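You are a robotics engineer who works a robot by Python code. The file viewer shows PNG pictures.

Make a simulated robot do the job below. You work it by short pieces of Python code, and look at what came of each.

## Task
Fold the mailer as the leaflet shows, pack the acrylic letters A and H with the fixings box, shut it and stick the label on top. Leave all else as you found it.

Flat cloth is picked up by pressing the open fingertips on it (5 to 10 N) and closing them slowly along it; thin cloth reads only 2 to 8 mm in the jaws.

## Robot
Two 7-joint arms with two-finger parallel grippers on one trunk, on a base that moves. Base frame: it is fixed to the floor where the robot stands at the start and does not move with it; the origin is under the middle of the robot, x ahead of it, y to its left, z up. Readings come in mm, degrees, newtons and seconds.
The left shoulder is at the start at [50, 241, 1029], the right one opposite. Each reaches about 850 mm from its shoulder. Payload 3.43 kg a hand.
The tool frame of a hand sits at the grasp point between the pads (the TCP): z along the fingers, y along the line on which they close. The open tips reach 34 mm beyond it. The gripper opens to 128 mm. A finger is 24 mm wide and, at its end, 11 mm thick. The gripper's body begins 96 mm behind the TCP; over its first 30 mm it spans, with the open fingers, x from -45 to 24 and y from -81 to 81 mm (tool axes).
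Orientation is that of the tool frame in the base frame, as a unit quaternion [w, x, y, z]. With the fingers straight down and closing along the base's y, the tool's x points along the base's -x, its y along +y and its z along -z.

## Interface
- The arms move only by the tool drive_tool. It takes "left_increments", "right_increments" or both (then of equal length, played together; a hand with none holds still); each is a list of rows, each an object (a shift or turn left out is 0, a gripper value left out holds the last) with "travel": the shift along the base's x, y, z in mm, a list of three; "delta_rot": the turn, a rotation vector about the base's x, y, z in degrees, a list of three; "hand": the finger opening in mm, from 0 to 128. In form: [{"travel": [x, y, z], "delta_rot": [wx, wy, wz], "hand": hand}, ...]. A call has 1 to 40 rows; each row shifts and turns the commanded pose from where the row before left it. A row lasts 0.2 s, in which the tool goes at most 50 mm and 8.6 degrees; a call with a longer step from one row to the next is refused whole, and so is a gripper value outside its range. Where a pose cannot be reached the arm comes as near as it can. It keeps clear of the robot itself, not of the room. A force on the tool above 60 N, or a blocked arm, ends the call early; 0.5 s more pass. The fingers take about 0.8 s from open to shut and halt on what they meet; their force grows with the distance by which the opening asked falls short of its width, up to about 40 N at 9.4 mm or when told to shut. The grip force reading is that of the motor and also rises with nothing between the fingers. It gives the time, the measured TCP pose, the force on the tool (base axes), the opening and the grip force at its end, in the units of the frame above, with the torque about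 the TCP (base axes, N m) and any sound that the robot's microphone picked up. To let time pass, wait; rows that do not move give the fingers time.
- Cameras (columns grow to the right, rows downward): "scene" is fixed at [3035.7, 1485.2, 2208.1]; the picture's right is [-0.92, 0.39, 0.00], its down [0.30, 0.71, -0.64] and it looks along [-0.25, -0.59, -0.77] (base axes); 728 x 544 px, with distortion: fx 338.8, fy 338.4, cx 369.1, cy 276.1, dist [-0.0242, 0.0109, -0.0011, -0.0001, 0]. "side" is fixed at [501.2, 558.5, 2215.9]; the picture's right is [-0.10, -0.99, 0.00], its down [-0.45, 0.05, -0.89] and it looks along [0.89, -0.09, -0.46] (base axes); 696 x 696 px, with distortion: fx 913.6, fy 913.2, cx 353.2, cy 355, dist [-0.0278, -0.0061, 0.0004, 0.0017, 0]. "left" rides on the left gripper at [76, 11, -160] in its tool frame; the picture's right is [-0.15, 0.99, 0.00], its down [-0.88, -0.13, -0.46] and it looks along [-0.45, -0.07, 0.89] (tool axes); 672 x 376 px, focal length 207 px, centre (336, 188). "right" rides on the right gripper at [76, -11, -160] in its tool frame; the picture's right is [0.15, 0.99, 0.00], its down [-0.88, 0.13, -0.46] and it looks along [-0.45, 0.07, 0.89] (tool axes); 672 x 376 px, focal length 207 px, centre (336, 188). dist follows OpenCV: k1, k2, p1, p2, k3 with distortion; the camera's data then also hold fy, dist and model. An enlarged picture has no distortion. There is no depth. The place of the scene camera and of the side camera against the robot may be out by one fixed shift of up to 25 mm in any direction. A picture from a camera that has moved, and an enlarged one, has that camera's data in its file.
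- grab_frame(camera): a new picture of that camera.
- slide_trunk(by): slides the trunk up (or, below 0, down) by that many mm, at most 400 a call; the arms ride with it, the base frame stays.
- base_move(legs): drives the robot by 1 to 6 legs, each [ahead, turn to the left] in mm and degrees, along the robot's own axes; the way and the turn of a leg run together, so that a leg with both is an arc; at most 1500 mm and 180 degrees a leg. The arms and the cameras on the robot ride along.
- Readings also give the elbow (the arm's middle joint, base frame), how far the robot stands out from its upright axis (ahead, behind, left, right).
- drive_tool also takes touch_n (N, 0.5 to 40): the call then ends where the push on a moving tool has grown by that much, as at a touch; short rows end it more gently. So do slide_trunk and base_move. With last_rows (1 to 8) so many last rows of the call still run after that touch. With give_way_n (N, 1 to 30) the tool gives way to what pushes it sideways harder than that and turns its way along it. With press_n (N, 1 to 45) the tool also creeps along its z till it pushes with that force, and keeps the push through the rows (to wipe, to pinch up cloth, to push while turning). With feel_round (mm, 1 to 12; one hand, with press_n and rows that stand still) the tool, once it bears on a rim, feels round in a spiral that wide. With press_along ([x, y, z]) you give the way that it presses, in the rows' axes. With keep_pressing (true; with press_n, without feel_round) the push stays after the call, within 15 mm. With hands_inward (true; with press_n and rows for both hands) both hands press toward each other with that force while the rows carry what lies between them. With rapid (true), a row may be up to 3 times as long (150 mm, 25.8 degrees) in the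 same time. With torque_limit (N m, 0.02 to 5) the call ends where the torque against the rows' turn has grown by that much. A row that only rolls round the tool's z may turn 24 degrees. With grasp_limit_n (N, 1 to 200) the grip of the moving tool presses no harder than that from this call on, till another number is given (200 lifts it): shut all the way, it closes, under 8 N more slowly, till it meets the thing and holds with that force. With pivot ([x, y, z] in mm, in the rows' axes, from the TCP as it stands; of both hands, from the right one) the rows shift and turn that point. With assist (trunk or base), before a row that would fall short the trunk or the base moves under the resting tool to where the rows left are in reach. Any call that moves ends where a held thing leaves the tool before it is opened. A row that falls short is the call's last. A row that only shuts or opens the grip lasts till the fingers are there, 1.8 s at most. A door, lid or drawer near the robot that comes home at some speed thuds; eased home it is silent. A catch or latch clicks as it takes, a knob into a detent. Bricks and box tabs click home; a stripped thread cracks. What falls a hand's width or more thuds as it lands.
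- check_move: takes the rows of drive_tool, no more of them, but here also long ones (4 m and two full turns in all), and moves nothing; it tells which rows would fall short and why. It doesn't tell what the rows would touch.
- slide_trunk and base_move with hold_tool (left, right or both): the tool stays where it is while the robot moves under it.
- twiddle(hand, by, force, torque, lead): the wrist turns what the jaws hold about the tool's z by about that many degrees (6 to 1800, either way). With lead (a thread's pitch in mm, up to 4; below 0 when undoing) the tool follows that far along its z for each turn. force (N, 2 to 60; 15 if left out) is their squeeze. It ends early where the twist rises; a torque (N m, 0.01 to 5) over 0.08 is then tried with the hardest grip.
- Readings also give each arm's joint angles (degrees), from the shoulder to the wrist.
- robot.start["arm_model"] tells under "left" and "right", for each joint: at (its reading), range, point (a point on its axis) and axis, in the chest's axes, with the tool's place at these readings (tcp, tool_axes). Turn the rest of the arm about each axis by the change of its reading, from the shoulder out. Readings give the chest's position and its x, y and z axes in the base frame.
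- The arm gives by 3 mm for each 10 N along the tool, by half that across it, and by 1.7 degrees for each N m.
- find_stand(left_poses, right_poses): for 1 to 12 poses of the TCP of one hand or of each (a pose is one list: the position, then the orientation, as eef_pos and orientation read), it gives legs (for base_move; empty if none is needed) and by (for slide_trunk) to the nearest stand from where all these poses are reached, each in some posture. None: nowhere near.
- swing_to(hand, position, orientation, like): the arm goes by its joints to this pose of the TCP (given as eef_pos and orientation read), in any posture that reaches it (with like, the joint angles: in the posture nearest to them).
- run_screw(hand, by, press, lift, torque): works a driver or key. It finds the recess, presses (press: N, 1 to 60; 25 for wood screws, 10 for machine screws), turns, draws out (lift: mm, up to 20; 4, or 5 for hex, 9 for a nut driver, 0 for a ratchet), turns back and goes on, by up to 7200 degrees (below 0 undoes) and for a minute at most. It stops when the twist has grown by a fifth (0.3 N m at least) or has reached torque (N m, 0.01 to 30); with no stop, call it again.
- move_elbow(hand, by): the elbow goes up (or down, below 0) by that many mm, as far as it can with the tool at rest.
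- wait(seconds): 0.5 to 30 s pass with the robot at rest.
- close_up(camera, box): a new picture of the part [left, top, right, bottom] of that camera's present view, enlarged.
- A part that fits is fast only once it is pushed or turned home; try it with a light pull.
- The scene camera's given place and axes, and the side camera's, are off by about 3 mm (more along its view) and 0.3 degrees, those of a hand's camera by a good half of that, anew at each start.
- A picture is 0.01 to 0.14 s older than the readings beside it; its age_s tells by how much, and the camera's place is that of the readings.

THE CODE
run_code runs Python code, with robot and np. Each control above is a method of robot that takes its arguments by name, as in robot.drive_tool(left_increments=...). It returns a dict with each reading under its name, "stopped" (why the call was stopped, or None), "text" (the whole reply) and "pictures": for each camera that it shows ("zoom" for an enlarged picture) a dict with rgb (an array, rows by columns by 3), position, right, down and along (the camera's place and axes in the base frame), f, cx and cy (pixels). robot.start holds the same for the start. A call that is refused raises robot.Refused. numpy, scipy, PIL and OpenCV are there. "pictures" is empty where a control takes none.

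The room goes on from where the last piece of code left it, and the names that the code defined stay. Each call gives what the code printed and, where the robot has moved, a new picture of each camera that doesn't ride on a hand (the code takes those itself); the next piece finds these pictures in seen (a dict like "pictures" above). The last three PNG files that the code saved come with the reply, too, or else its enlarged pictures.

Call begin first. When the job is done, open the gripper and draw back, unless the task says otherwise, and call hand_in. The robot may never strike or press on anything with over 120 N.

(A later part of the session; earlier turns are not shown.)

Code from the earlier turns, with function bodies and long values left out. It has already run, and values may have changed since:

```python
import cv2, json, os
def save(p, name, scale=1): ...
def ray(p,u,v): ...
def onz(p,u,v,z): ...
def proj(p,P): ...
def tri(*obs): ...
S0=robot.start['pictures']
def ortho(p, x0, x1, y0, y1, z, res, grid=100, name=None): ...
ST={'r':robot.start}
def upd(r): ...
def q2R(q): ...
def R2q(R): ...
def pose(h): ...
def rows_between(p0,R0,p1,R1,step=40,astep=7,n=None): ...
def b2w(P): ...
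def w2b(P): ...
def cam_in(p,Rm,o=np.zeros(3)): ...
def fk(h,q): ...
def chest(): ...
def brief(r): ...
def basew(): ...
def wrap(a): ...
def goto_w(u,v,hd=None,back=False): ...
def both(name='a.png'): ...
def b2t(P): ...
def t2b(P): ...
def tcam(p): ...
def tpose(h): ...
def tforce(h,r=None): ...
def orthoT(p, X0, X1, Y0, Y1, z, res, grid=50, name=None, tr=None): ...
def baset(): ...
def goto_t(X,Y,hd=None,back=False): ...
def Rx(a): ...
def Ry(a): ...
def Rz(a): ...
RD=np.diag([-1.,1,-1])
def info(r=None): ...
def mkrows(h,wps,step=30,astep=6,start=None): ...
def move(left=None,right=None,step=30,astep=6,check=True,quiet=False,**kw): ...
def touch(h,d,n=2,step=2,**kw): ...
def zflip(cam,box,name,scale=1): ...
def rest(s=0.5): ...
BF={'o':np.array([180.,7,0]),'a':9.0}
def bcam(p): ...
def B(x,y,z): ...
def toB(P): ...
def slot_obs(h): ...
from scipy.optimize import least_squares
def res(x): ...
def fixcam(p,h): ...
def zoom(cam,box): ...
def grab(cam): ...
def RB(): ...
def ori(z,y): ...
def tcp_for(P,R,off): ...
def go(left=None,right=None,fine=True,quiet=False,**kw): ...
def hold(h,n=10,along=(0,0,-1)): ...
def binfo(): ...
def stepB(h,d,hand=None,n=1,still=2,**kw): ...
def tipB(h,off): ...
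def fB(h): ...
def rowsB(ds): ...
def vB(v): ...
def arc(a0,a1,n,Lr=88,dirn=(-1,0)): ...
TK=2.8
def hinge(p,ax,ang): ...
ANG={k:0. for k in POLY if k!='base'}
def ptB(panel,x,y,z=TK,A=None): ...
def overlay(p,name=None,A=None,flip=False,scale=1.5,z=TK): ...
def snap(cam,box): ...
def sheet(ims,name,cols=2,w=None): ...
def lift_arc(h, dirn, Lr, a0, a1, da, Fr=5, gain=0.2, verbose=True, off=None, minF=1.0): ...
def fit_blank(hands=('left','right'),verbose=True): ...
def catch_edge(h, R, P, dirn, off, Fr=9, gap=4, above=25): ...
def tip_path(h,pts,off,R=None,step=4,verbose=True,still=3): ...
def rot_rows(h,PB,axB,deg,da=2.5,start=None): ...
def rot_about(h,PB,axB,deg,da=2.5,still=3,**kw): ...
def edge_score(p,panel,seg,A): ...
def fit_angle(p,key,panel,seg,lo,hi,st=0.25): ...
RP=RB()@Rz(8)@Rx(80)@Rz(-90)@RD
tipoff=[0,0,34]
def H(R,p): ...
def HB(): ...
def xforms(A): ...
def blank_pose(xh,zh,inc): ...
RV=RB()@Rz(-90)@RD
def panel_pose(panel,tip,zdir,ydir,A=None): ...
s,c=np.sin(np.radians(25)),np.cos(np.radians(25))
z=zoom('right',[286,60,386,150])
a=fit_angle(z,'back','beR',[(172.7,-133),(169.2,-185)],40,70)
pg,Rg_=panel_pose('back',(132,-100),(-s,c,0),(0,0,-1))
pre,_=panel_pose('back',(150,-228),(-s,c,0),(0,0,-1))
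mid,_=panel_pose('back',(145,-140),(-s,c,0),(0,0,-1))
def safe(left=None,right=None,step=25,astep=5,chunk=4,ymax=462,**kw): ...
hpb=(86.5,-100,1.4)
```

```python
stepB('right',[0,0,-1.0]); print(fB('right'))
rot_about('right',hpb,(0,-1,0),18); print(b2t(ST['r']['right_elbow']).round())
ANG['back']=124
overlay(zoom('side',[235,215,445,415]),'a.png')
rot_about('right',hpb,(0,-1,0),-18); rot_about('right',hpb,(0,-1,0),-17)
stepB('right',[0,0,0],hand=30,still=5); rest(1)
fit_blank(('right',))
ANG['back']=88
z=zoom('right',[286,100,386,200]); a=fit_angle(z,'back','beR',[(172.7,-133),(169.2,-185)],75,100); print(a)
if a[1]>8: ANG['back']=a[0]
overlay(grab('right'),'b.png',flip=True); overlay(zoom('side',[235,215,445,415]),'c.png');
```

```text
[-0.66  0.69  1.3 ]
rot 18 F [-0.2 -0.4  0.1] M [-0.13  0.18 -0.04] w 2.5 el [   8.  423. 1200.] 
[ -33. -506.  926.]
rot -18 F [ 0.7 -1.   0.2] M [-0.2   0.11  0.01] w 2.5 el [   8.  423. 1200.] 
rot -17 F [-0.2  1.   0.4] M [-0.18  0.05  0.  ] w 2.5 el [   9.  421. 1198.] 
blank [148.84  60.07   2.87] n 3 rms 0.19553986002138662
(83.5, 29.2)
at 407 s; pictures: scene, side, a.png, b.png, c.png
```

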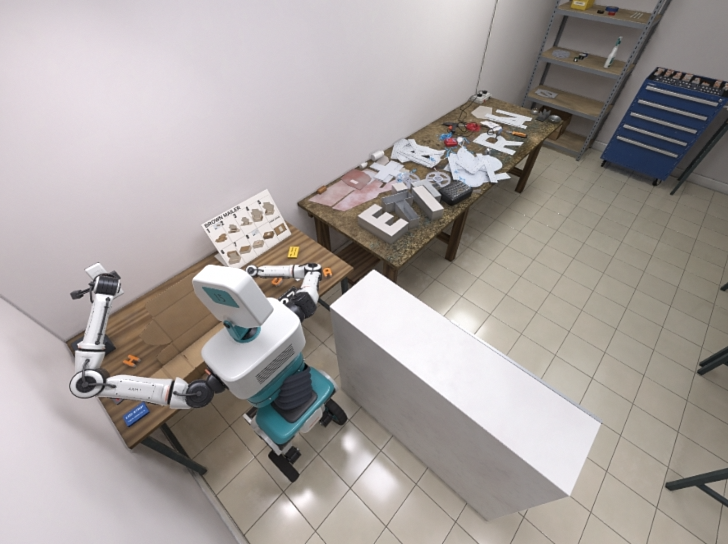

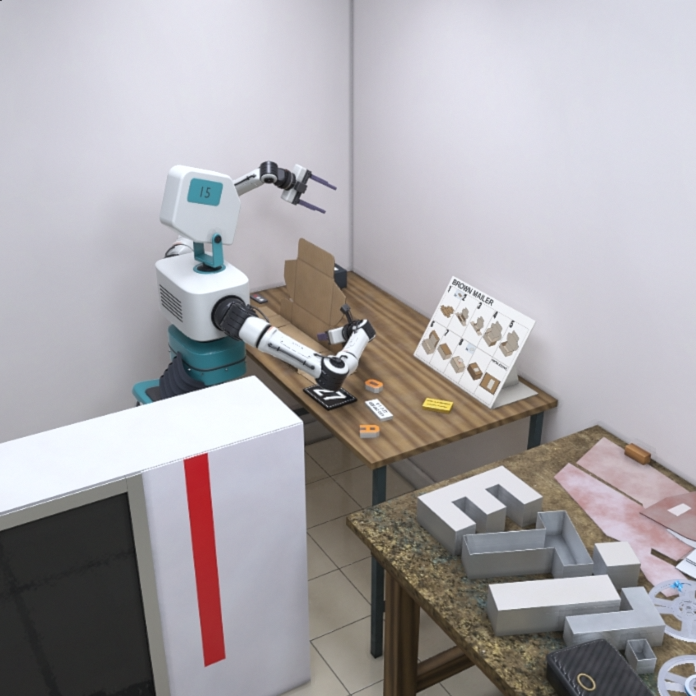

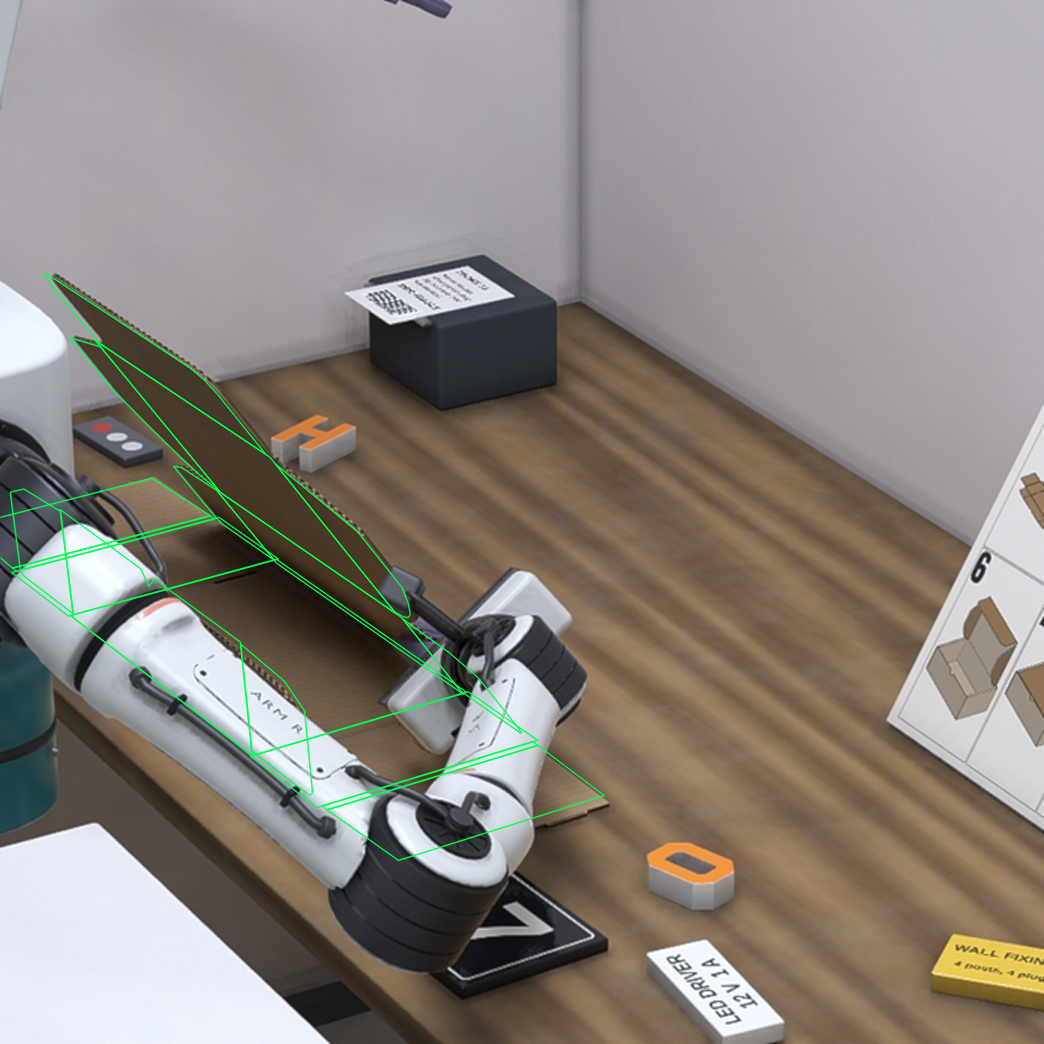

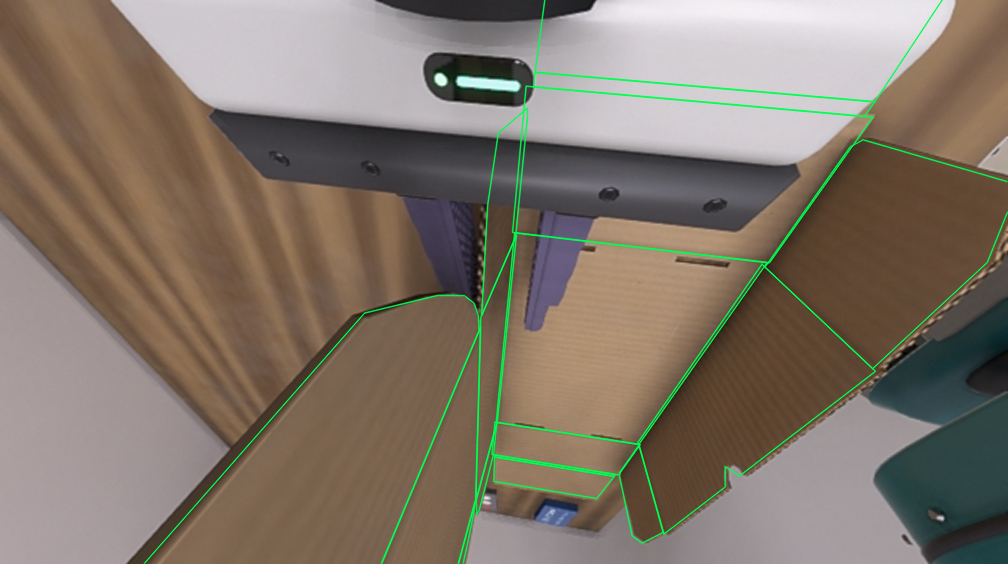

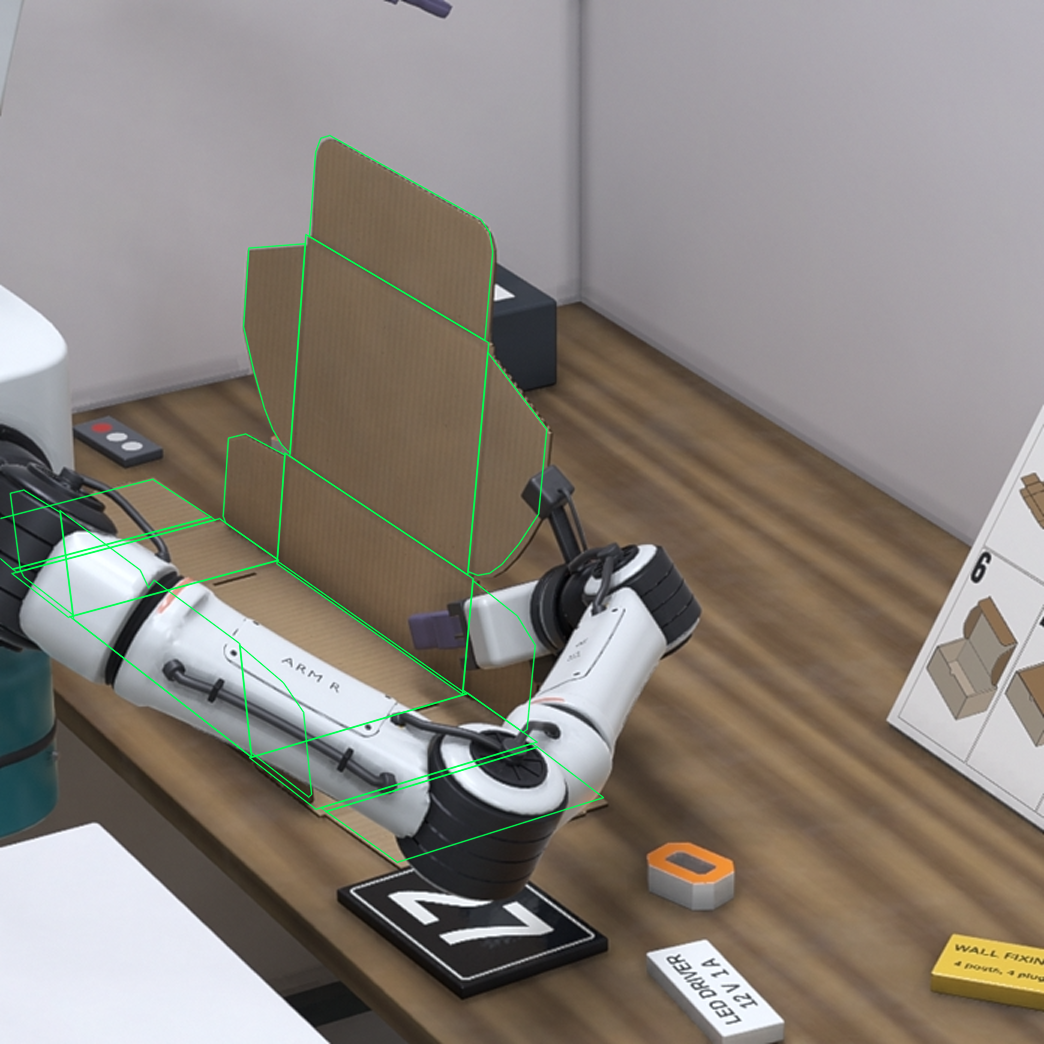

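```python
pg,Rg_=panel_pose('back',(132,-100),(-s,c,0),(0,0,-1))
go(right=[(pg,Rg_)],step=3,astep=1.5,quiet=True)
stepB('right',[0,0,0],hand=0,still=6,grasp_limit_n=35); stepB('right',[0,0,-1.5]); binfo()
rot_about('right',hpb,(0,-1,0),23); rot_about('right',hpb,(0,-1,0),22.5)
print('hand angle',np.degrees(np.arctan2(*(tpose('right')[1][:,1]@RB())[[2,0]]))+90)
rot_about('right',hpb,(0,-1,0),-21); rot_about('right',hpb,(0,-1,0),-21)
stepB('right',[0,0,0],hand=40,still=5); rest(1)
fit_blank(('right',))
z=zoom('right',[286,100,386,200]); a=fit_angle(z,'back','beR',[(172.7,-133),(169.2,-185)],75,100); print(a)
if a[1]>8: ANG['back']=a[0]
overlay(grab('right'),'b.png',flip=True);
```

```text
B left tcp [240.7 150.3 452.3] tip [270.2 148.9 435.4] F [0.2 0.2 0.1] w 79.4
  B right tcp [  92.1 -131.5   59.9] tip [  90.3 -100.6   45.7] F [ 0.9 -0.9  2.6] w 2.3
rot 23 F [-0.3  1.1  5.7] M [-0.14 -0.04  0.  ] w 2.3 el [   9.  421. 1198.] 
rot 22.5 F [-0.8  0.1  4.8] M [-0.12  0.02 -0.1 ] w 2.3 el [   9.  421. 1198.] 
hand angle 129.01543962160034
rot -21 F [-1.   0.2  5.5] M [-0.14  0.02 -0.01] w 2.3 el [   9.  421. 1198.] 
rot -21 F [-0.6  1.3  0.2] M [-0.17 -0.06  0.02] w 2.3 el [   9.  422. 1200.] 
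blank [146.59  59.97   3.48] n 2 rms 0.1587575108430885
(87.75, 29.0)
at 426 s; pictures: scene, side, b.png
```

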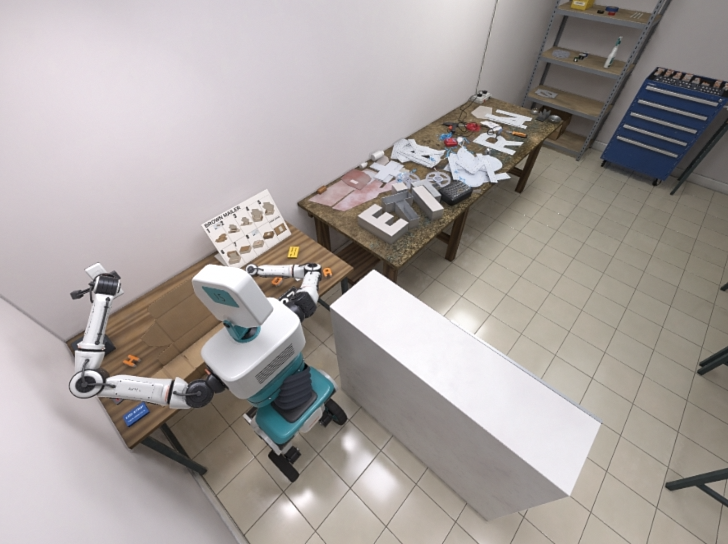

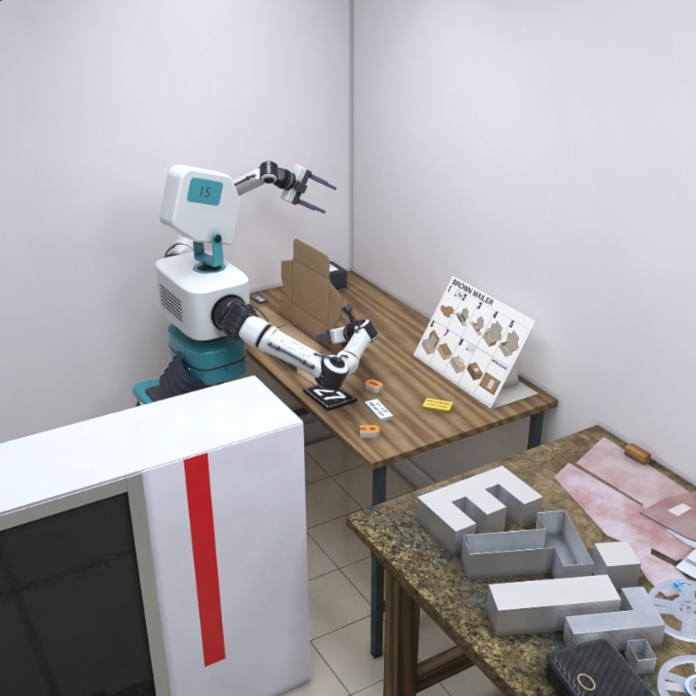

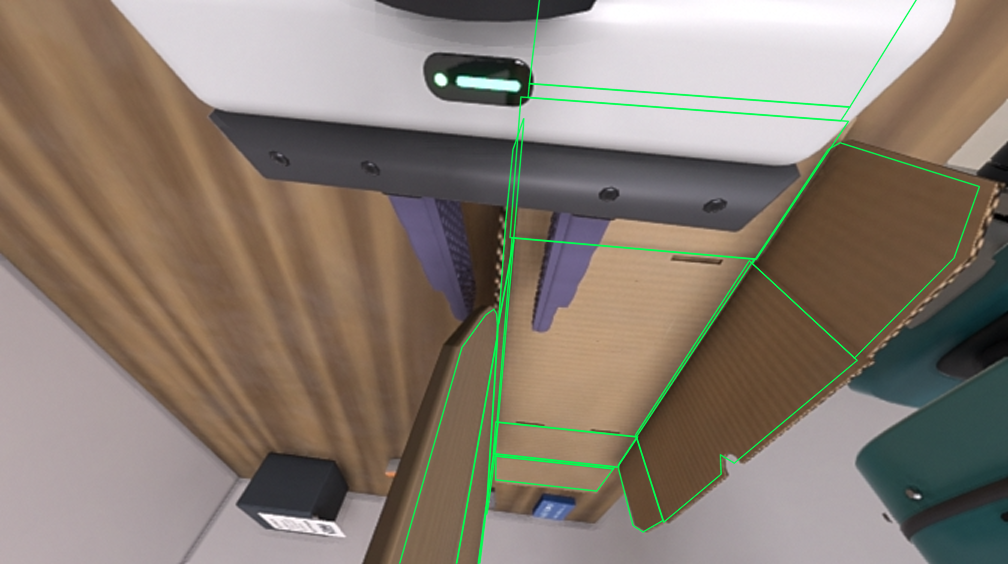

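```python
p,R=tpose('right')
safe(right=[(p-R[:,2]*135,None),(B(20,-270,190),RB()@Rx(40)@Rz(-90)@RD)],step=15)
RV=RB()@Rz(-90)@RD
safe(left=[([230,190,1190],Ry(-35)@Rz(-90)@RD),(B(-30,60,260),RB()@Ry(-10)@Rz(-90)@RD),(B(-60,40,180),RV,40)]); info()
fit_blank()
z=zoom('left',[180,0,500,200]); a=fit_angle(z,'front','front',[(-174.5,50),(-174.5,128)],75,100); print('front',a); ANG['front']=a[0]
print('back',fit_angle(z,'back','beL',[(172.7,133),(169.2,185)],75,100))
overlay(grab('left'),'a.png',flip=True); overlay(grab('right'),'b.png',flip=True);
```

```text
t=438.7 stop=None
 left: tcp=[ 84.4  94.7 960.9] z=[ 0.    0.01 -1.  ] y=[1.   0.06 0.  ] F=[ 0.3  0.2 -0.6] w=40.2 ff=0.1 el=[  52.  394. 1172.] q=[113, 35, -87, 124, 114, -93, 0]
 right: tcp=[ 182.8 -209.6  968.5] z=[-0.03  0.65 -0.76] y=[1.   0.05 0.  ] F=[ 0.1 -0.4 -0.2] w=39.5 ff=0.0 el=[ -28. -539. 1037.] q=[71, 68, -52, 111, -60, 83, -46]
blank [147.08  58.78   3.12] n 6 rms 0.6751446001361282
front (84.5, 16.0)
back (88.0, 20.2)
at 439 s; pictures: scene, side, a.png, b.png
```

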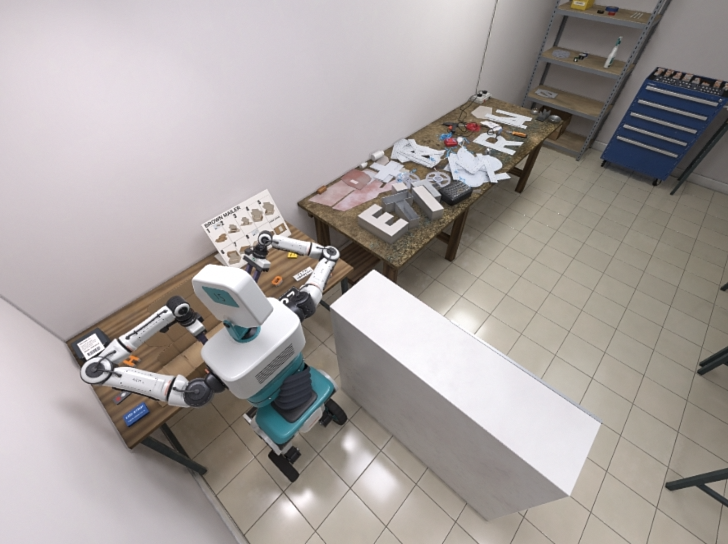

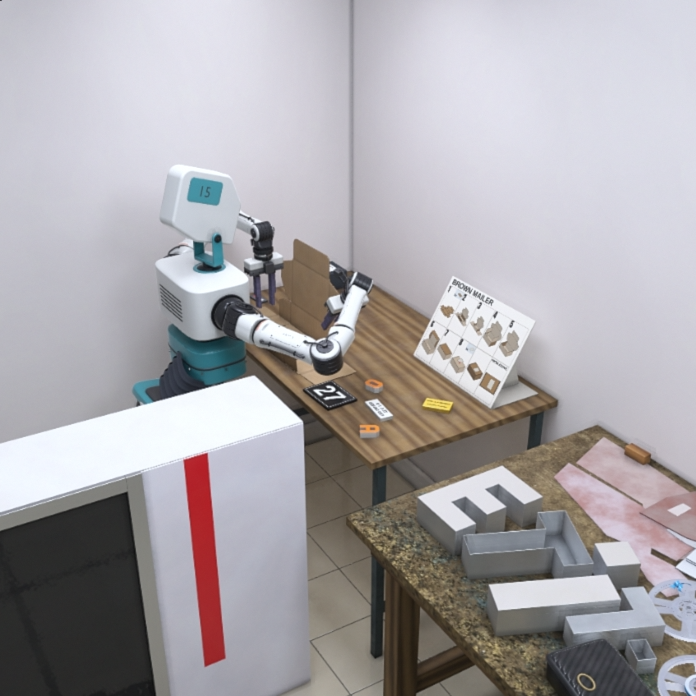

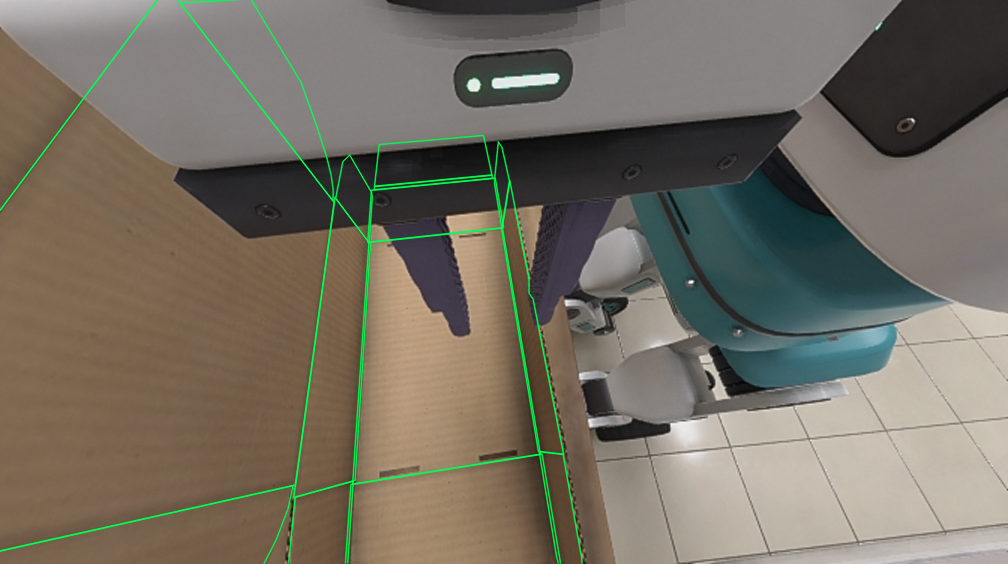

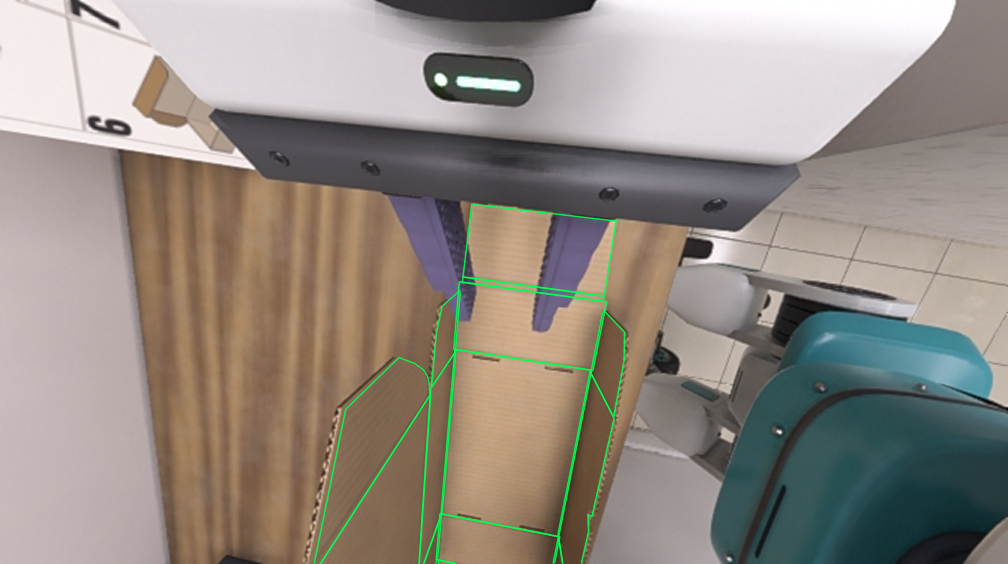

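```python
def hand_angle(h): 
    y=tpose(h)[1][:,1]@RB(); return np.degrees(np.arctan2(y[2],y[0]))
pg,Rg_=panel_pose('front',(-132,-100),(s,c,0),(0,0,1))
pre,_=panel_pose('front',(-165,-232),(s,c,0),(0,0,1))
safe(right=[(pre+[0,0,30],Rg_,36),(pre,Rg_)],step=15)
go(right=[(pg,Rg_)],step=8,touch_n=4,quiet=True)
stepB('right',[0,0,0],hand=0,still=6,grasp_limit_n=35); stepB('right',[0,0,-0.8]); binfo()
hpf=(-86.5,-100,1.4)
rot_about('right',hpf,(0,1,0),21); rot_about('right',hpf,(0,1,0),21); print('hand',90-hand_angle('right'))
z=zoom('left',[180,0,500,200]); print(fit_angle(z,'front','front',[(-174.5,50),(-174.5,128)],110,135))
rot_about('right',hpf,(0,1,0),-19); rot_about('right',hpf,(0,1,0),-19)
stepB('right',[0,0,0],hand=40,still=5); rest(1)
fit_blank()
z=zoom('left',[180,0,500,200]); a=fit_angle(z,'front','front',[(-174.5,50),(-174.5,128)],75,100); print('front',a); ANG['front']=a[0]
z=zoom('right',[286,100,386,200]); print(fit_angle(z,'front','feR',[(-172.7,-133),(-169.2,-185)],75,100))
overlay(grab('right'),'b.png',flip=True);
```

```text
B left tcp [-60.4  39.5 181.2] tip [-60.2  39.7 147.2] F [-1.2  0.7  0.8] w 40.2
  B right tcp [ -92.2 -131.    61.4] tip [ -90.6 -100.2   47.1] F [-1.1  2.5  3.1] w 2.2
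rot 21 F [-1.6 -2.1  5. ] M [-0.23  0.01  0.04] w 2.2 el [  51.  391. 1173.] 
rot 21 F [ 0.1 -1.7  5. ] M [-0.1  -0.07  0.  ] w 2.2 el [  51.  391. 1173.] 
hand 126.30990619781994
(126.75, 10.7)
rot -19 F [0.  0.1 1.7] M [ 0.41 -0.12 -0.03] w 2.2 el [  51.  391. 1173.] 
rot -19 F [0.4 1.  4.6] M [-0.05 -0.09  0.04] w 2.2 el [  51.  389. 1174.] 
blank [160.68  56.52   8.82] n 2 rms 0.3234565708365283
front (84.75, 2.6)
(75.0, -99.0)
at 465 s; pictures: scene, side, b.png
```

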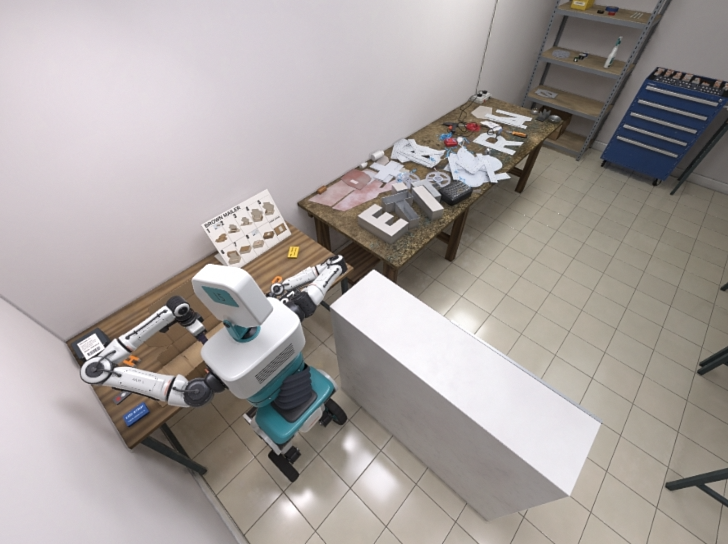

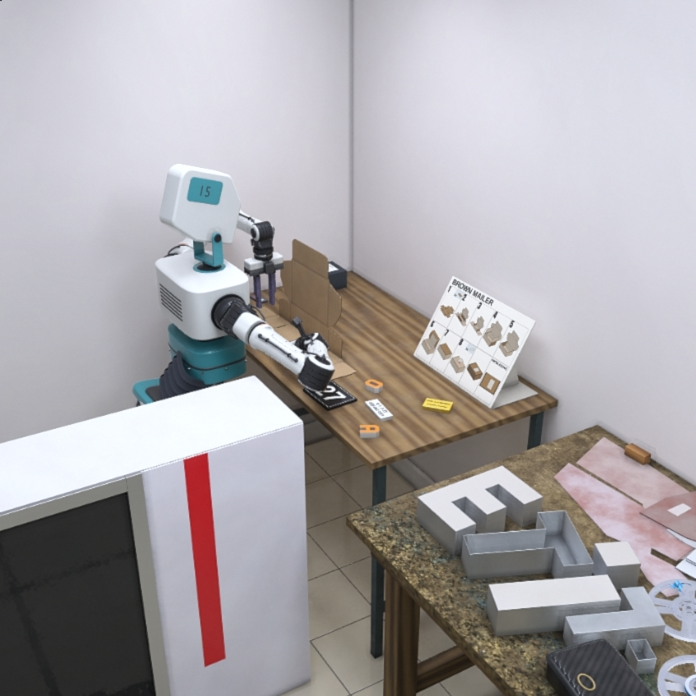

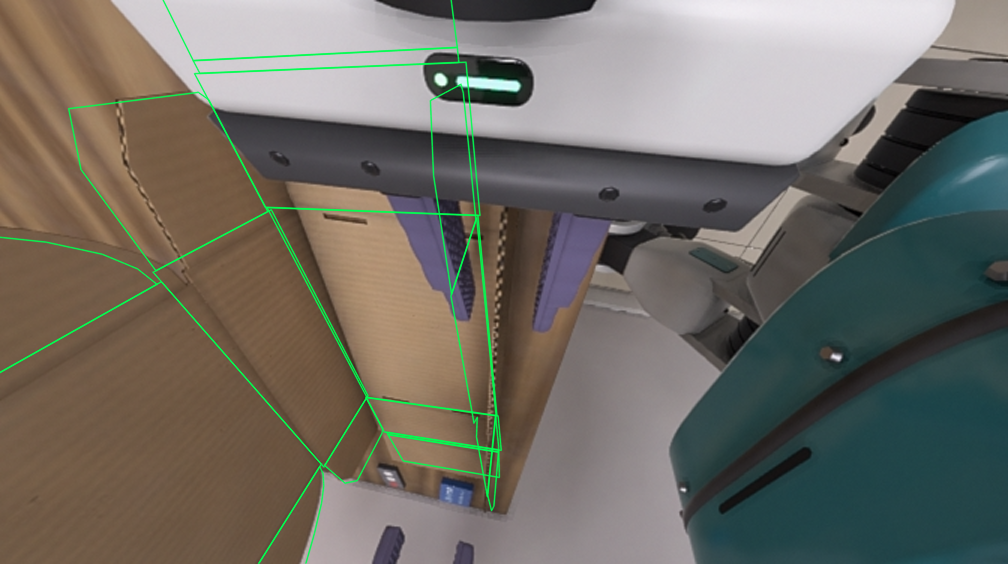

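```python
BF['o']=np.array([147.08,58.78,0]); BF['a']=3.12; ANG['front']=88
overlay(grab('right'),'a.png',flip=True); overlay(zoom('left',[180,0,500,200]),'b.png',flip=True); overlay(zoom('side',[235,215,445,415]),'c.png');
```

```text
at 465 s; pictures: a.png, b.png, c.png
```

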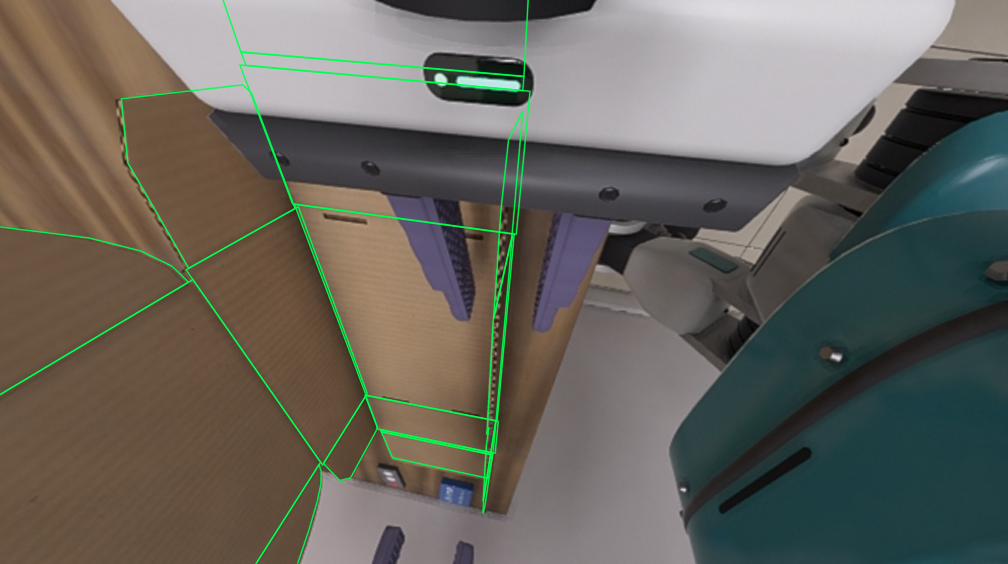

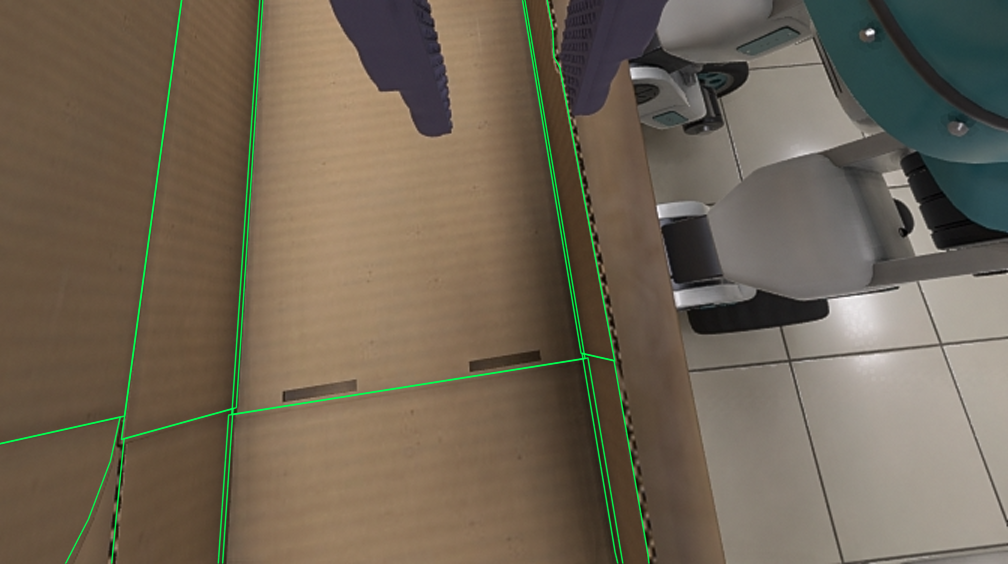

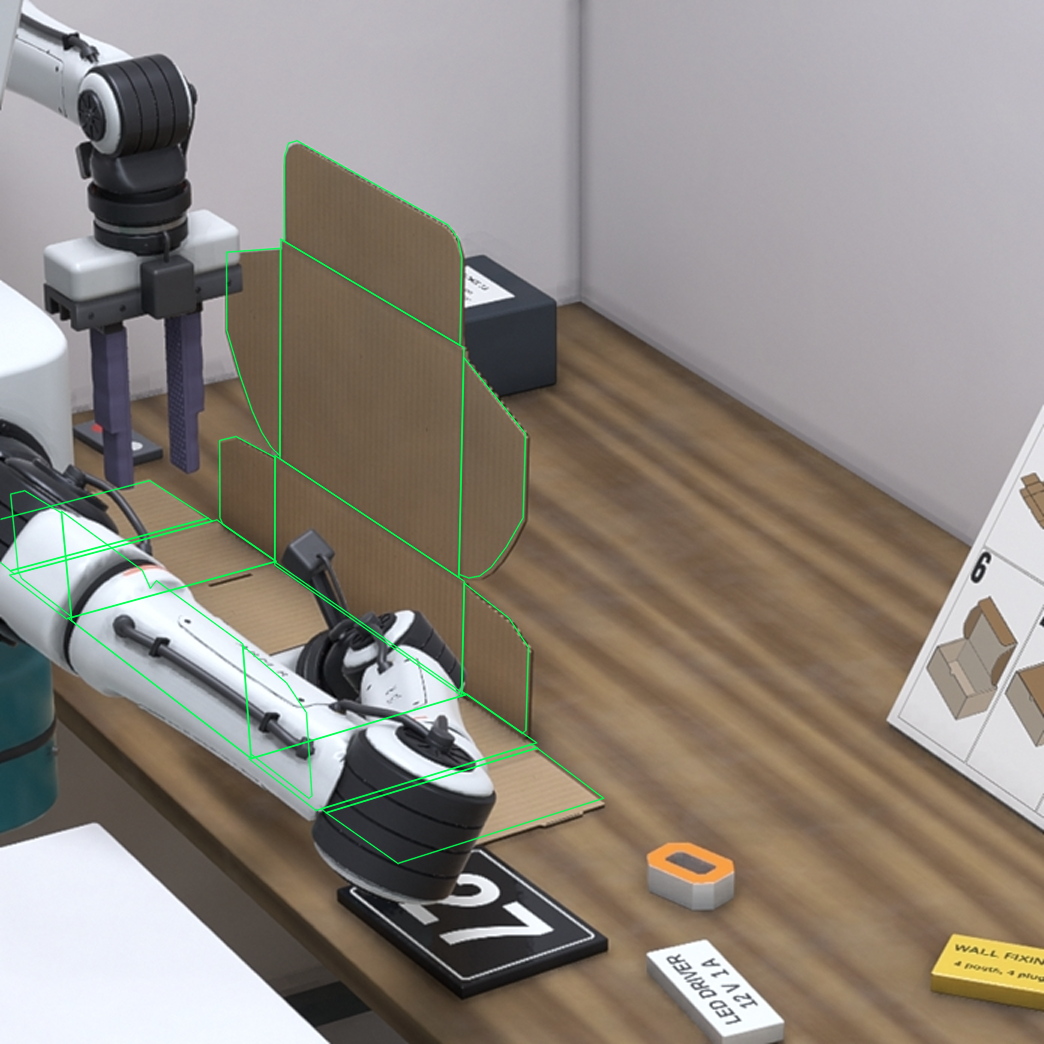

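```python
def fit_blank(hands=('left','right'),tol=6):
    pts=[]
    for h in hands:
        g=grab(h)
        for i,(x,y) in enumerate([(46,126.7),(-46,126.7),(46,-126.7),(-46,-126.7)]):
            uv=proj(tcam(g),B(x,y,TK))[0]
            if not(25<uv[0]<647 and 15<uv[1]<200) or (B(x,y,TK)-tcam(g)['position'])@tcam(g)['along']<0: continue
            z=zoom(h,[max(0,uv[0]-45),max(0,uv[1]-35),min(672,uv[0]+45),uv[1]+35])
            im=orthoT(z,x-28,x+28,y-10,y+10,782.3,0.2,0,None,bcam).astype(float)
            gr=im[...,0]; med=np.median(gr)
            if np.median(im[...,0]-im[...,2])<15: continue
            m=((gr<med*0.78)&(im.sum(2)>0)).astype(np.uint8)
            n,lab,st,cen=cv2.connectedComponentsWithStats(m)
            best=[k for k in range(1,n) if 2500<st[k,4]<5500 and 163<st[k,3]<190 and st[k,2]<36]
            if len(best)!=1: continue
            cx,cy=cen[best[0]]; q=(x+28-cy*0.2,y+10-cx*0.2)
            if np.hypot(q[0]-x,q[1]-y)<tol: pts.append((x,y,*B(*q,0)[:2]))
    pts=np.array(pts)
    if len(pts)<1: print('no slots seen'); return
    a0=BF['a']; f=lambda v:np.r_[((pts[:,:2]@Rz(v[2])[:2,:2].T+v[:2])-pts[:,2:]).ravel(),(v[2]-a0)*1.0]
    s_=least_squares(f,[BF['o'][0],BF['o'][1],BF['a']]); BF['o']=np.array([s_.x[0],s_.x[1],0]); BF['a']=s_.x[2]
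    print('blank',s_.x,'n',len(pts),'rms',round(np.std(s_.fun),2))
def ear_info(e):
    sx=-1 if e[0]=='f' else 1; sy=1 if e[2]=='L' else -1; T=xforms(ANG)['front' if sx<0 else 'back']
    return sx,sy,(T@np.array([sx*130,sy*129.5,TK/2,1]))[:3],T[:3,:3]@np.array([sy,0,0.])
def ear_pose(e,r,hh,tau,ysign,phi=None):
    sx,sy,_,_=ear_info(e); A=dict(ANG)
    if phi is not None: A[e]=phi
    t=np.radians(tau)
    return panel_pose(e,(sx*(86.5+hh),sy*(129.5+r)),(-sx*np.cos(t),-sy*np.sin(t),0),(0,0,ysign),A)
def ear_fit(e,cam,lo=75,hi=110):
    sx,sy,_,_=ear_info(e); P=B(*ptB(e,sx*171,sy*160,1.4)); uv=proj(tcam(grab(cam)),P)[0]
    z=zoom(cam,[max(0,uv[0]-90),max(0,uv[1]-60),min(672,uv[0]+90),min(376,uv[1]+60)])
    return fit_angle(z,e,e,[(sx*172.2,sy*140),(sx*169.2,sy*185)],lo,hi),z
p,R=tpose('right'); safe(right=[(p-R[:,2]*70+[0,0,70],None)],step=15)
RV=RB()@Rz(-90)@RD
pg,Rg_=ear_pose('feR',52,45,0,1); print(toB(pg),Rg_[:,1]@RB())
RH=RB()@Rx(-12)@Rz(-90)@RD
safe(left=[(tcp_for(B(-5,100,120),RH,tipoff),RH,0),(tcp_for(B(-5,100,14),RH,tipoff),RH)],right=[(pg+[0,0,75],Rg_,36)])
touch('left',[0,0,-14],2,1); hold('left',15)
go(right=[(pg,Rg_)],step=10,quiet=True); overlay(grab('right'),'a.png',flip=True); binfo()
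```

```text
[ -89.26 -181.5    80.35] [1.   0.   0.03]
t=469.7 stop=None
 left: tcp=[136.9 166.5 933.3] z=[ 0.01 -0.21 -0.98] y=[ 1.    0.06 -0.  ] F=[-0.2 -1.  -0.1] w=0.1 ff=17.8 el=[ -12.  474. 1115.] q=[103, 57, -86, 122, 109, -87, -23]
 right: tcp=[  68.8 -137.3  938.1] z=[-0.02  0.71 -0.71] y=[1.   0.05 0.03] F=[-0.3 -1.1  0. ] w=36.6 ff=0.0 el=[ -73. -559. 1047.] q=[66, 78, -56, 141, -63, 61, -33]
Traceback (most recent call last):
  File "code53", line 40, in <module>
    safe(left=[(tcp_for(B(-5,100,120),RH,tipoff),RH,0),(tcp_for(B(-5,100,14),RH,tipoff),RH)],right=[(pg+[0,0,75],Rg_,36)])
    ~~~~^^^^^^^^^^^^^^^^^^^^^^^^^^^^^^^^^^^^^^^^^^^^^^^^^^^^^^^^^^^^^^^^^^^^^^^^^^^^^^^^^^^^^^^^^^^^^^^^^^^^^^^^^^^^^^^^^^
  File "code47", line 16, in safe
    if y>ymax and y>last+1: info(); raise RuntimeError('left elbow near the wall')
                                    ^^^^^^^^^^^^^^^^^^^^^^^^^^^^^^^^^^^^^^^^^^^^^^
RuntimeError: left elbow near the wall
at 470 s; pictures: scene, side
```

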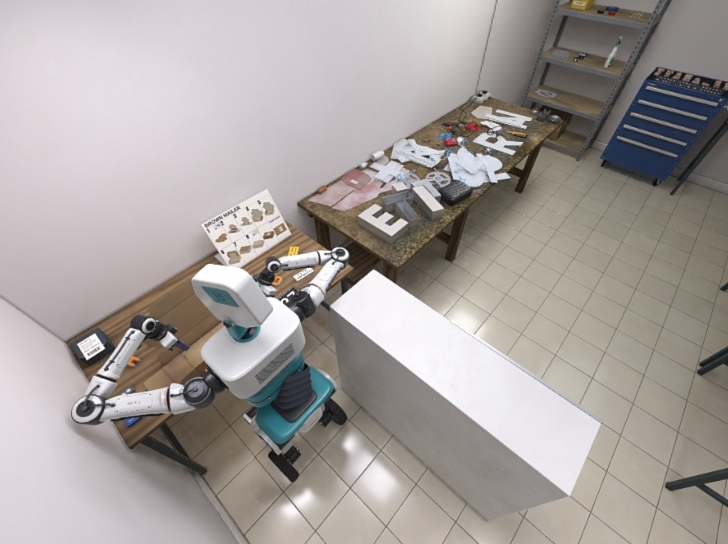

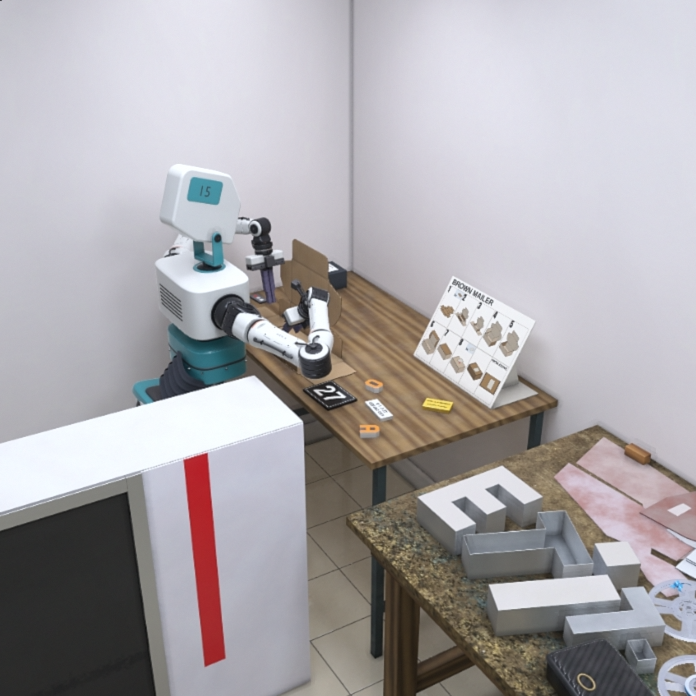

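```python
print(ST['r']['stands out'],baset())
r=upd(robot.move_elbow(hand='left',by=130)); info(); print(r['stands out'])
sc=tcam(S0['scene']); sd=tcam(S0['side'])
zc=zoom('side',[320,230,390,300]); save(zc,'a.png')
print(tri((sc,67,342),(sd,352,271)))
```

```text
[434.0, 280.0, 550.0, 605.0] [-223.4   -24.02    2.55]
t=471.3 stop=None
 left: tcp=[136.7 166.2 933.5] z=[ 0.01 -0.21 -0.98] y=[1.   0.06 0.  ] F=[0.2 0.4 0.5] w=0.1 ff=17.5 el=[ -48.  440. 1239.] q=[144, 47, -135, 122, 127, -63, -36]
 right: tcp=[  68.6 -137.6  938. ] z=[-0.02  0.71 -0.71] y=[1.   0.05 0.03] F=[0.4 0.8 0.3] w=36.6 ff=0.1 el=[ -75. -561. 1048.] q=[66, 78, -56, 141, -63, 61, -34]
[434.0, 280.0, 529.0, 606.0]
(array([693.45, 536.77, 772.05]), [2.1, 2.1])
at 471 s; pictures: scene, side, a.png
```

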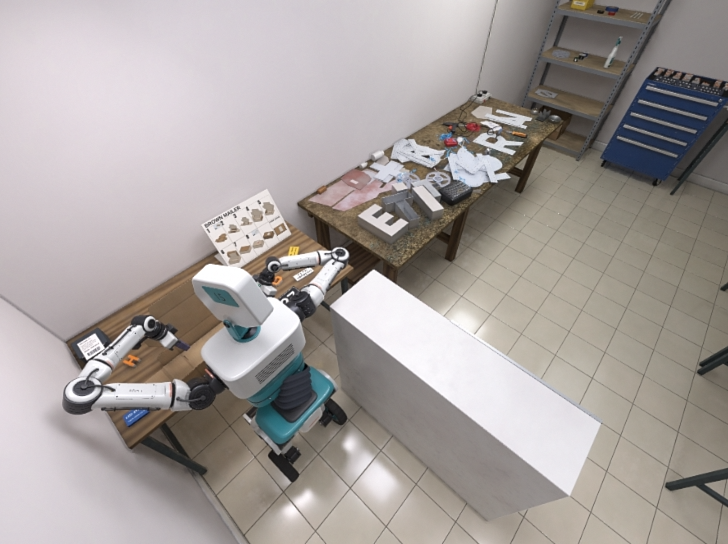

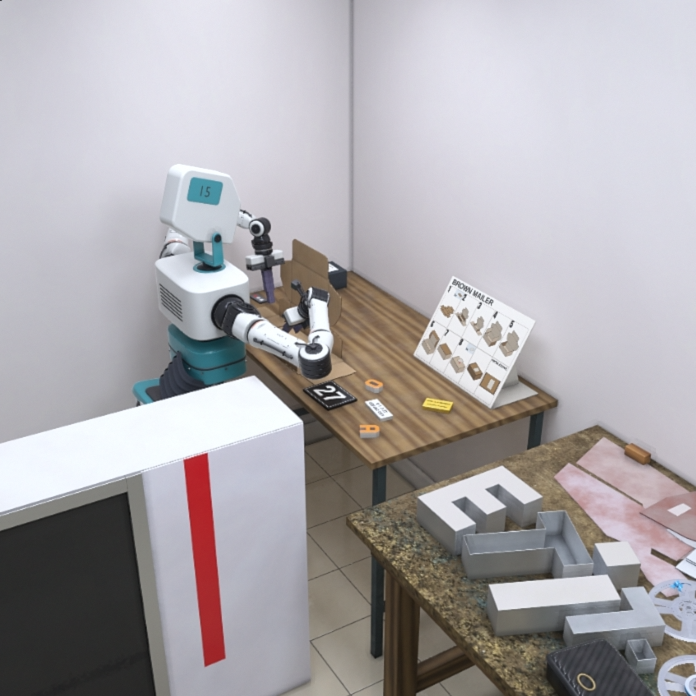

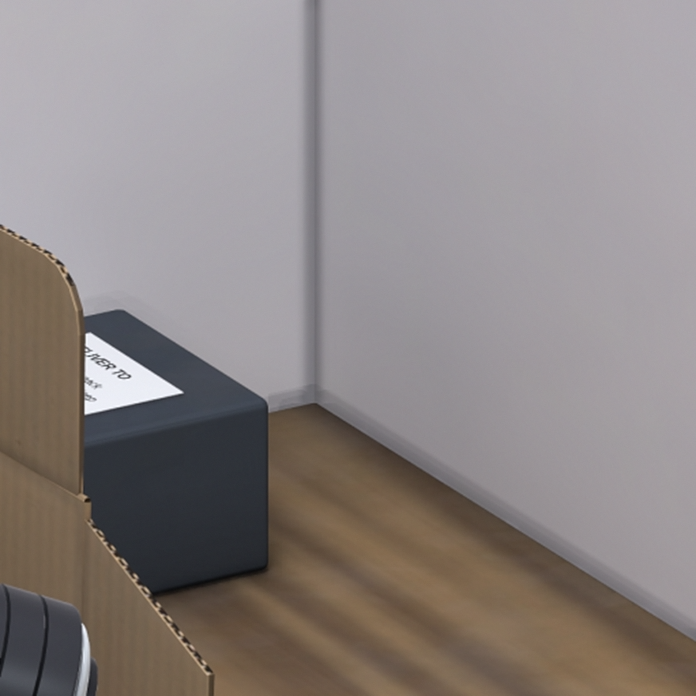

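```python
def slide_blank(h,targets,y=32,grip=20):
    pg,Rg_=panel_pose('front',(-86.5-45,y),(1,0,0),(0,0,1))
    safe(**{h:[(pg+[0,0,75],Rg_,36)]}); go(**{h:[(pg,Rg_)]},step=12,quiet=True)
    stepB(h,[0,0,0],hand=0,still=6,grasp_limit_n=grip); p,R=tpose(h); G=np.linalg.inv(HB())@H(R,p); print('w',ST['r'][h+'_gripper_width'],fB(h))
    for X,Y,a in targets:
        BF['o']=np.array([X,Y,0.]); BF['a']=a; T=HB()@G
        safe(**{h:[(T[:3,3]+[0,0,0.5],T[:3,:3])]},step=8,astep=1.5,chunk=8); print(fB(h))
    p,R=tpose(h); T=H(R,p)@np.linalg.inv(G); BF['o']=np.array([T[0,3],T[1,3],0]); BF['a']=np.degrees(np.arctan2(T[1,0],T[0,0]))
    stepB(h,[0,0,0],hand=36,still=4); stepB(h,[0,0,75],n=4)
safe(right=[(B(-60,-240,230),RB()@Rx(20)@Rz(-90)@RD)])
slide_blank('left',[(245,60,3.1),(245,5,3.1)])
safe(left=[(B(-20,80,175),RB()@Rz(-90)@RD)]); fit_blank(); info()
overlay(zoom('side',[235,215,445,415]),'a.png'); overlay(grab('right'),'b.png',flip=True);
```

```text
w 2.6 [-0.21  0.45 -0.9 ]
[-0.32 -0.17 -0.2 ]
[0.1 0.4 2.3]
blank [241.59   5.77   3.38] n 5 rms 0.22
t=493.1 stop=None
 left: tcp=[220.1  87.1 955.1] z=[ 0.  0. -1.] y=[1.   0.05 0.  ] F=[0.1 0.2 0. ] w=35.8 ff=0.2 el=[  44.  323. 1249.] q=[130, 21, -121, 94, 127, -76, -31]
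 right: tcp=[  99.6 -182.6 1009.8] z=[-0.02  0.34 -0.94] y=[1.   0.05 0.  ] F=[-0.4  0.1 -0.2] w=36.6 ff=0.0 el=[  24. -508. 1081.] q=[90, 58, -54, 125, -61, 100, -15]
at 493 s; pictures: scene, side, a.png, b.png
```

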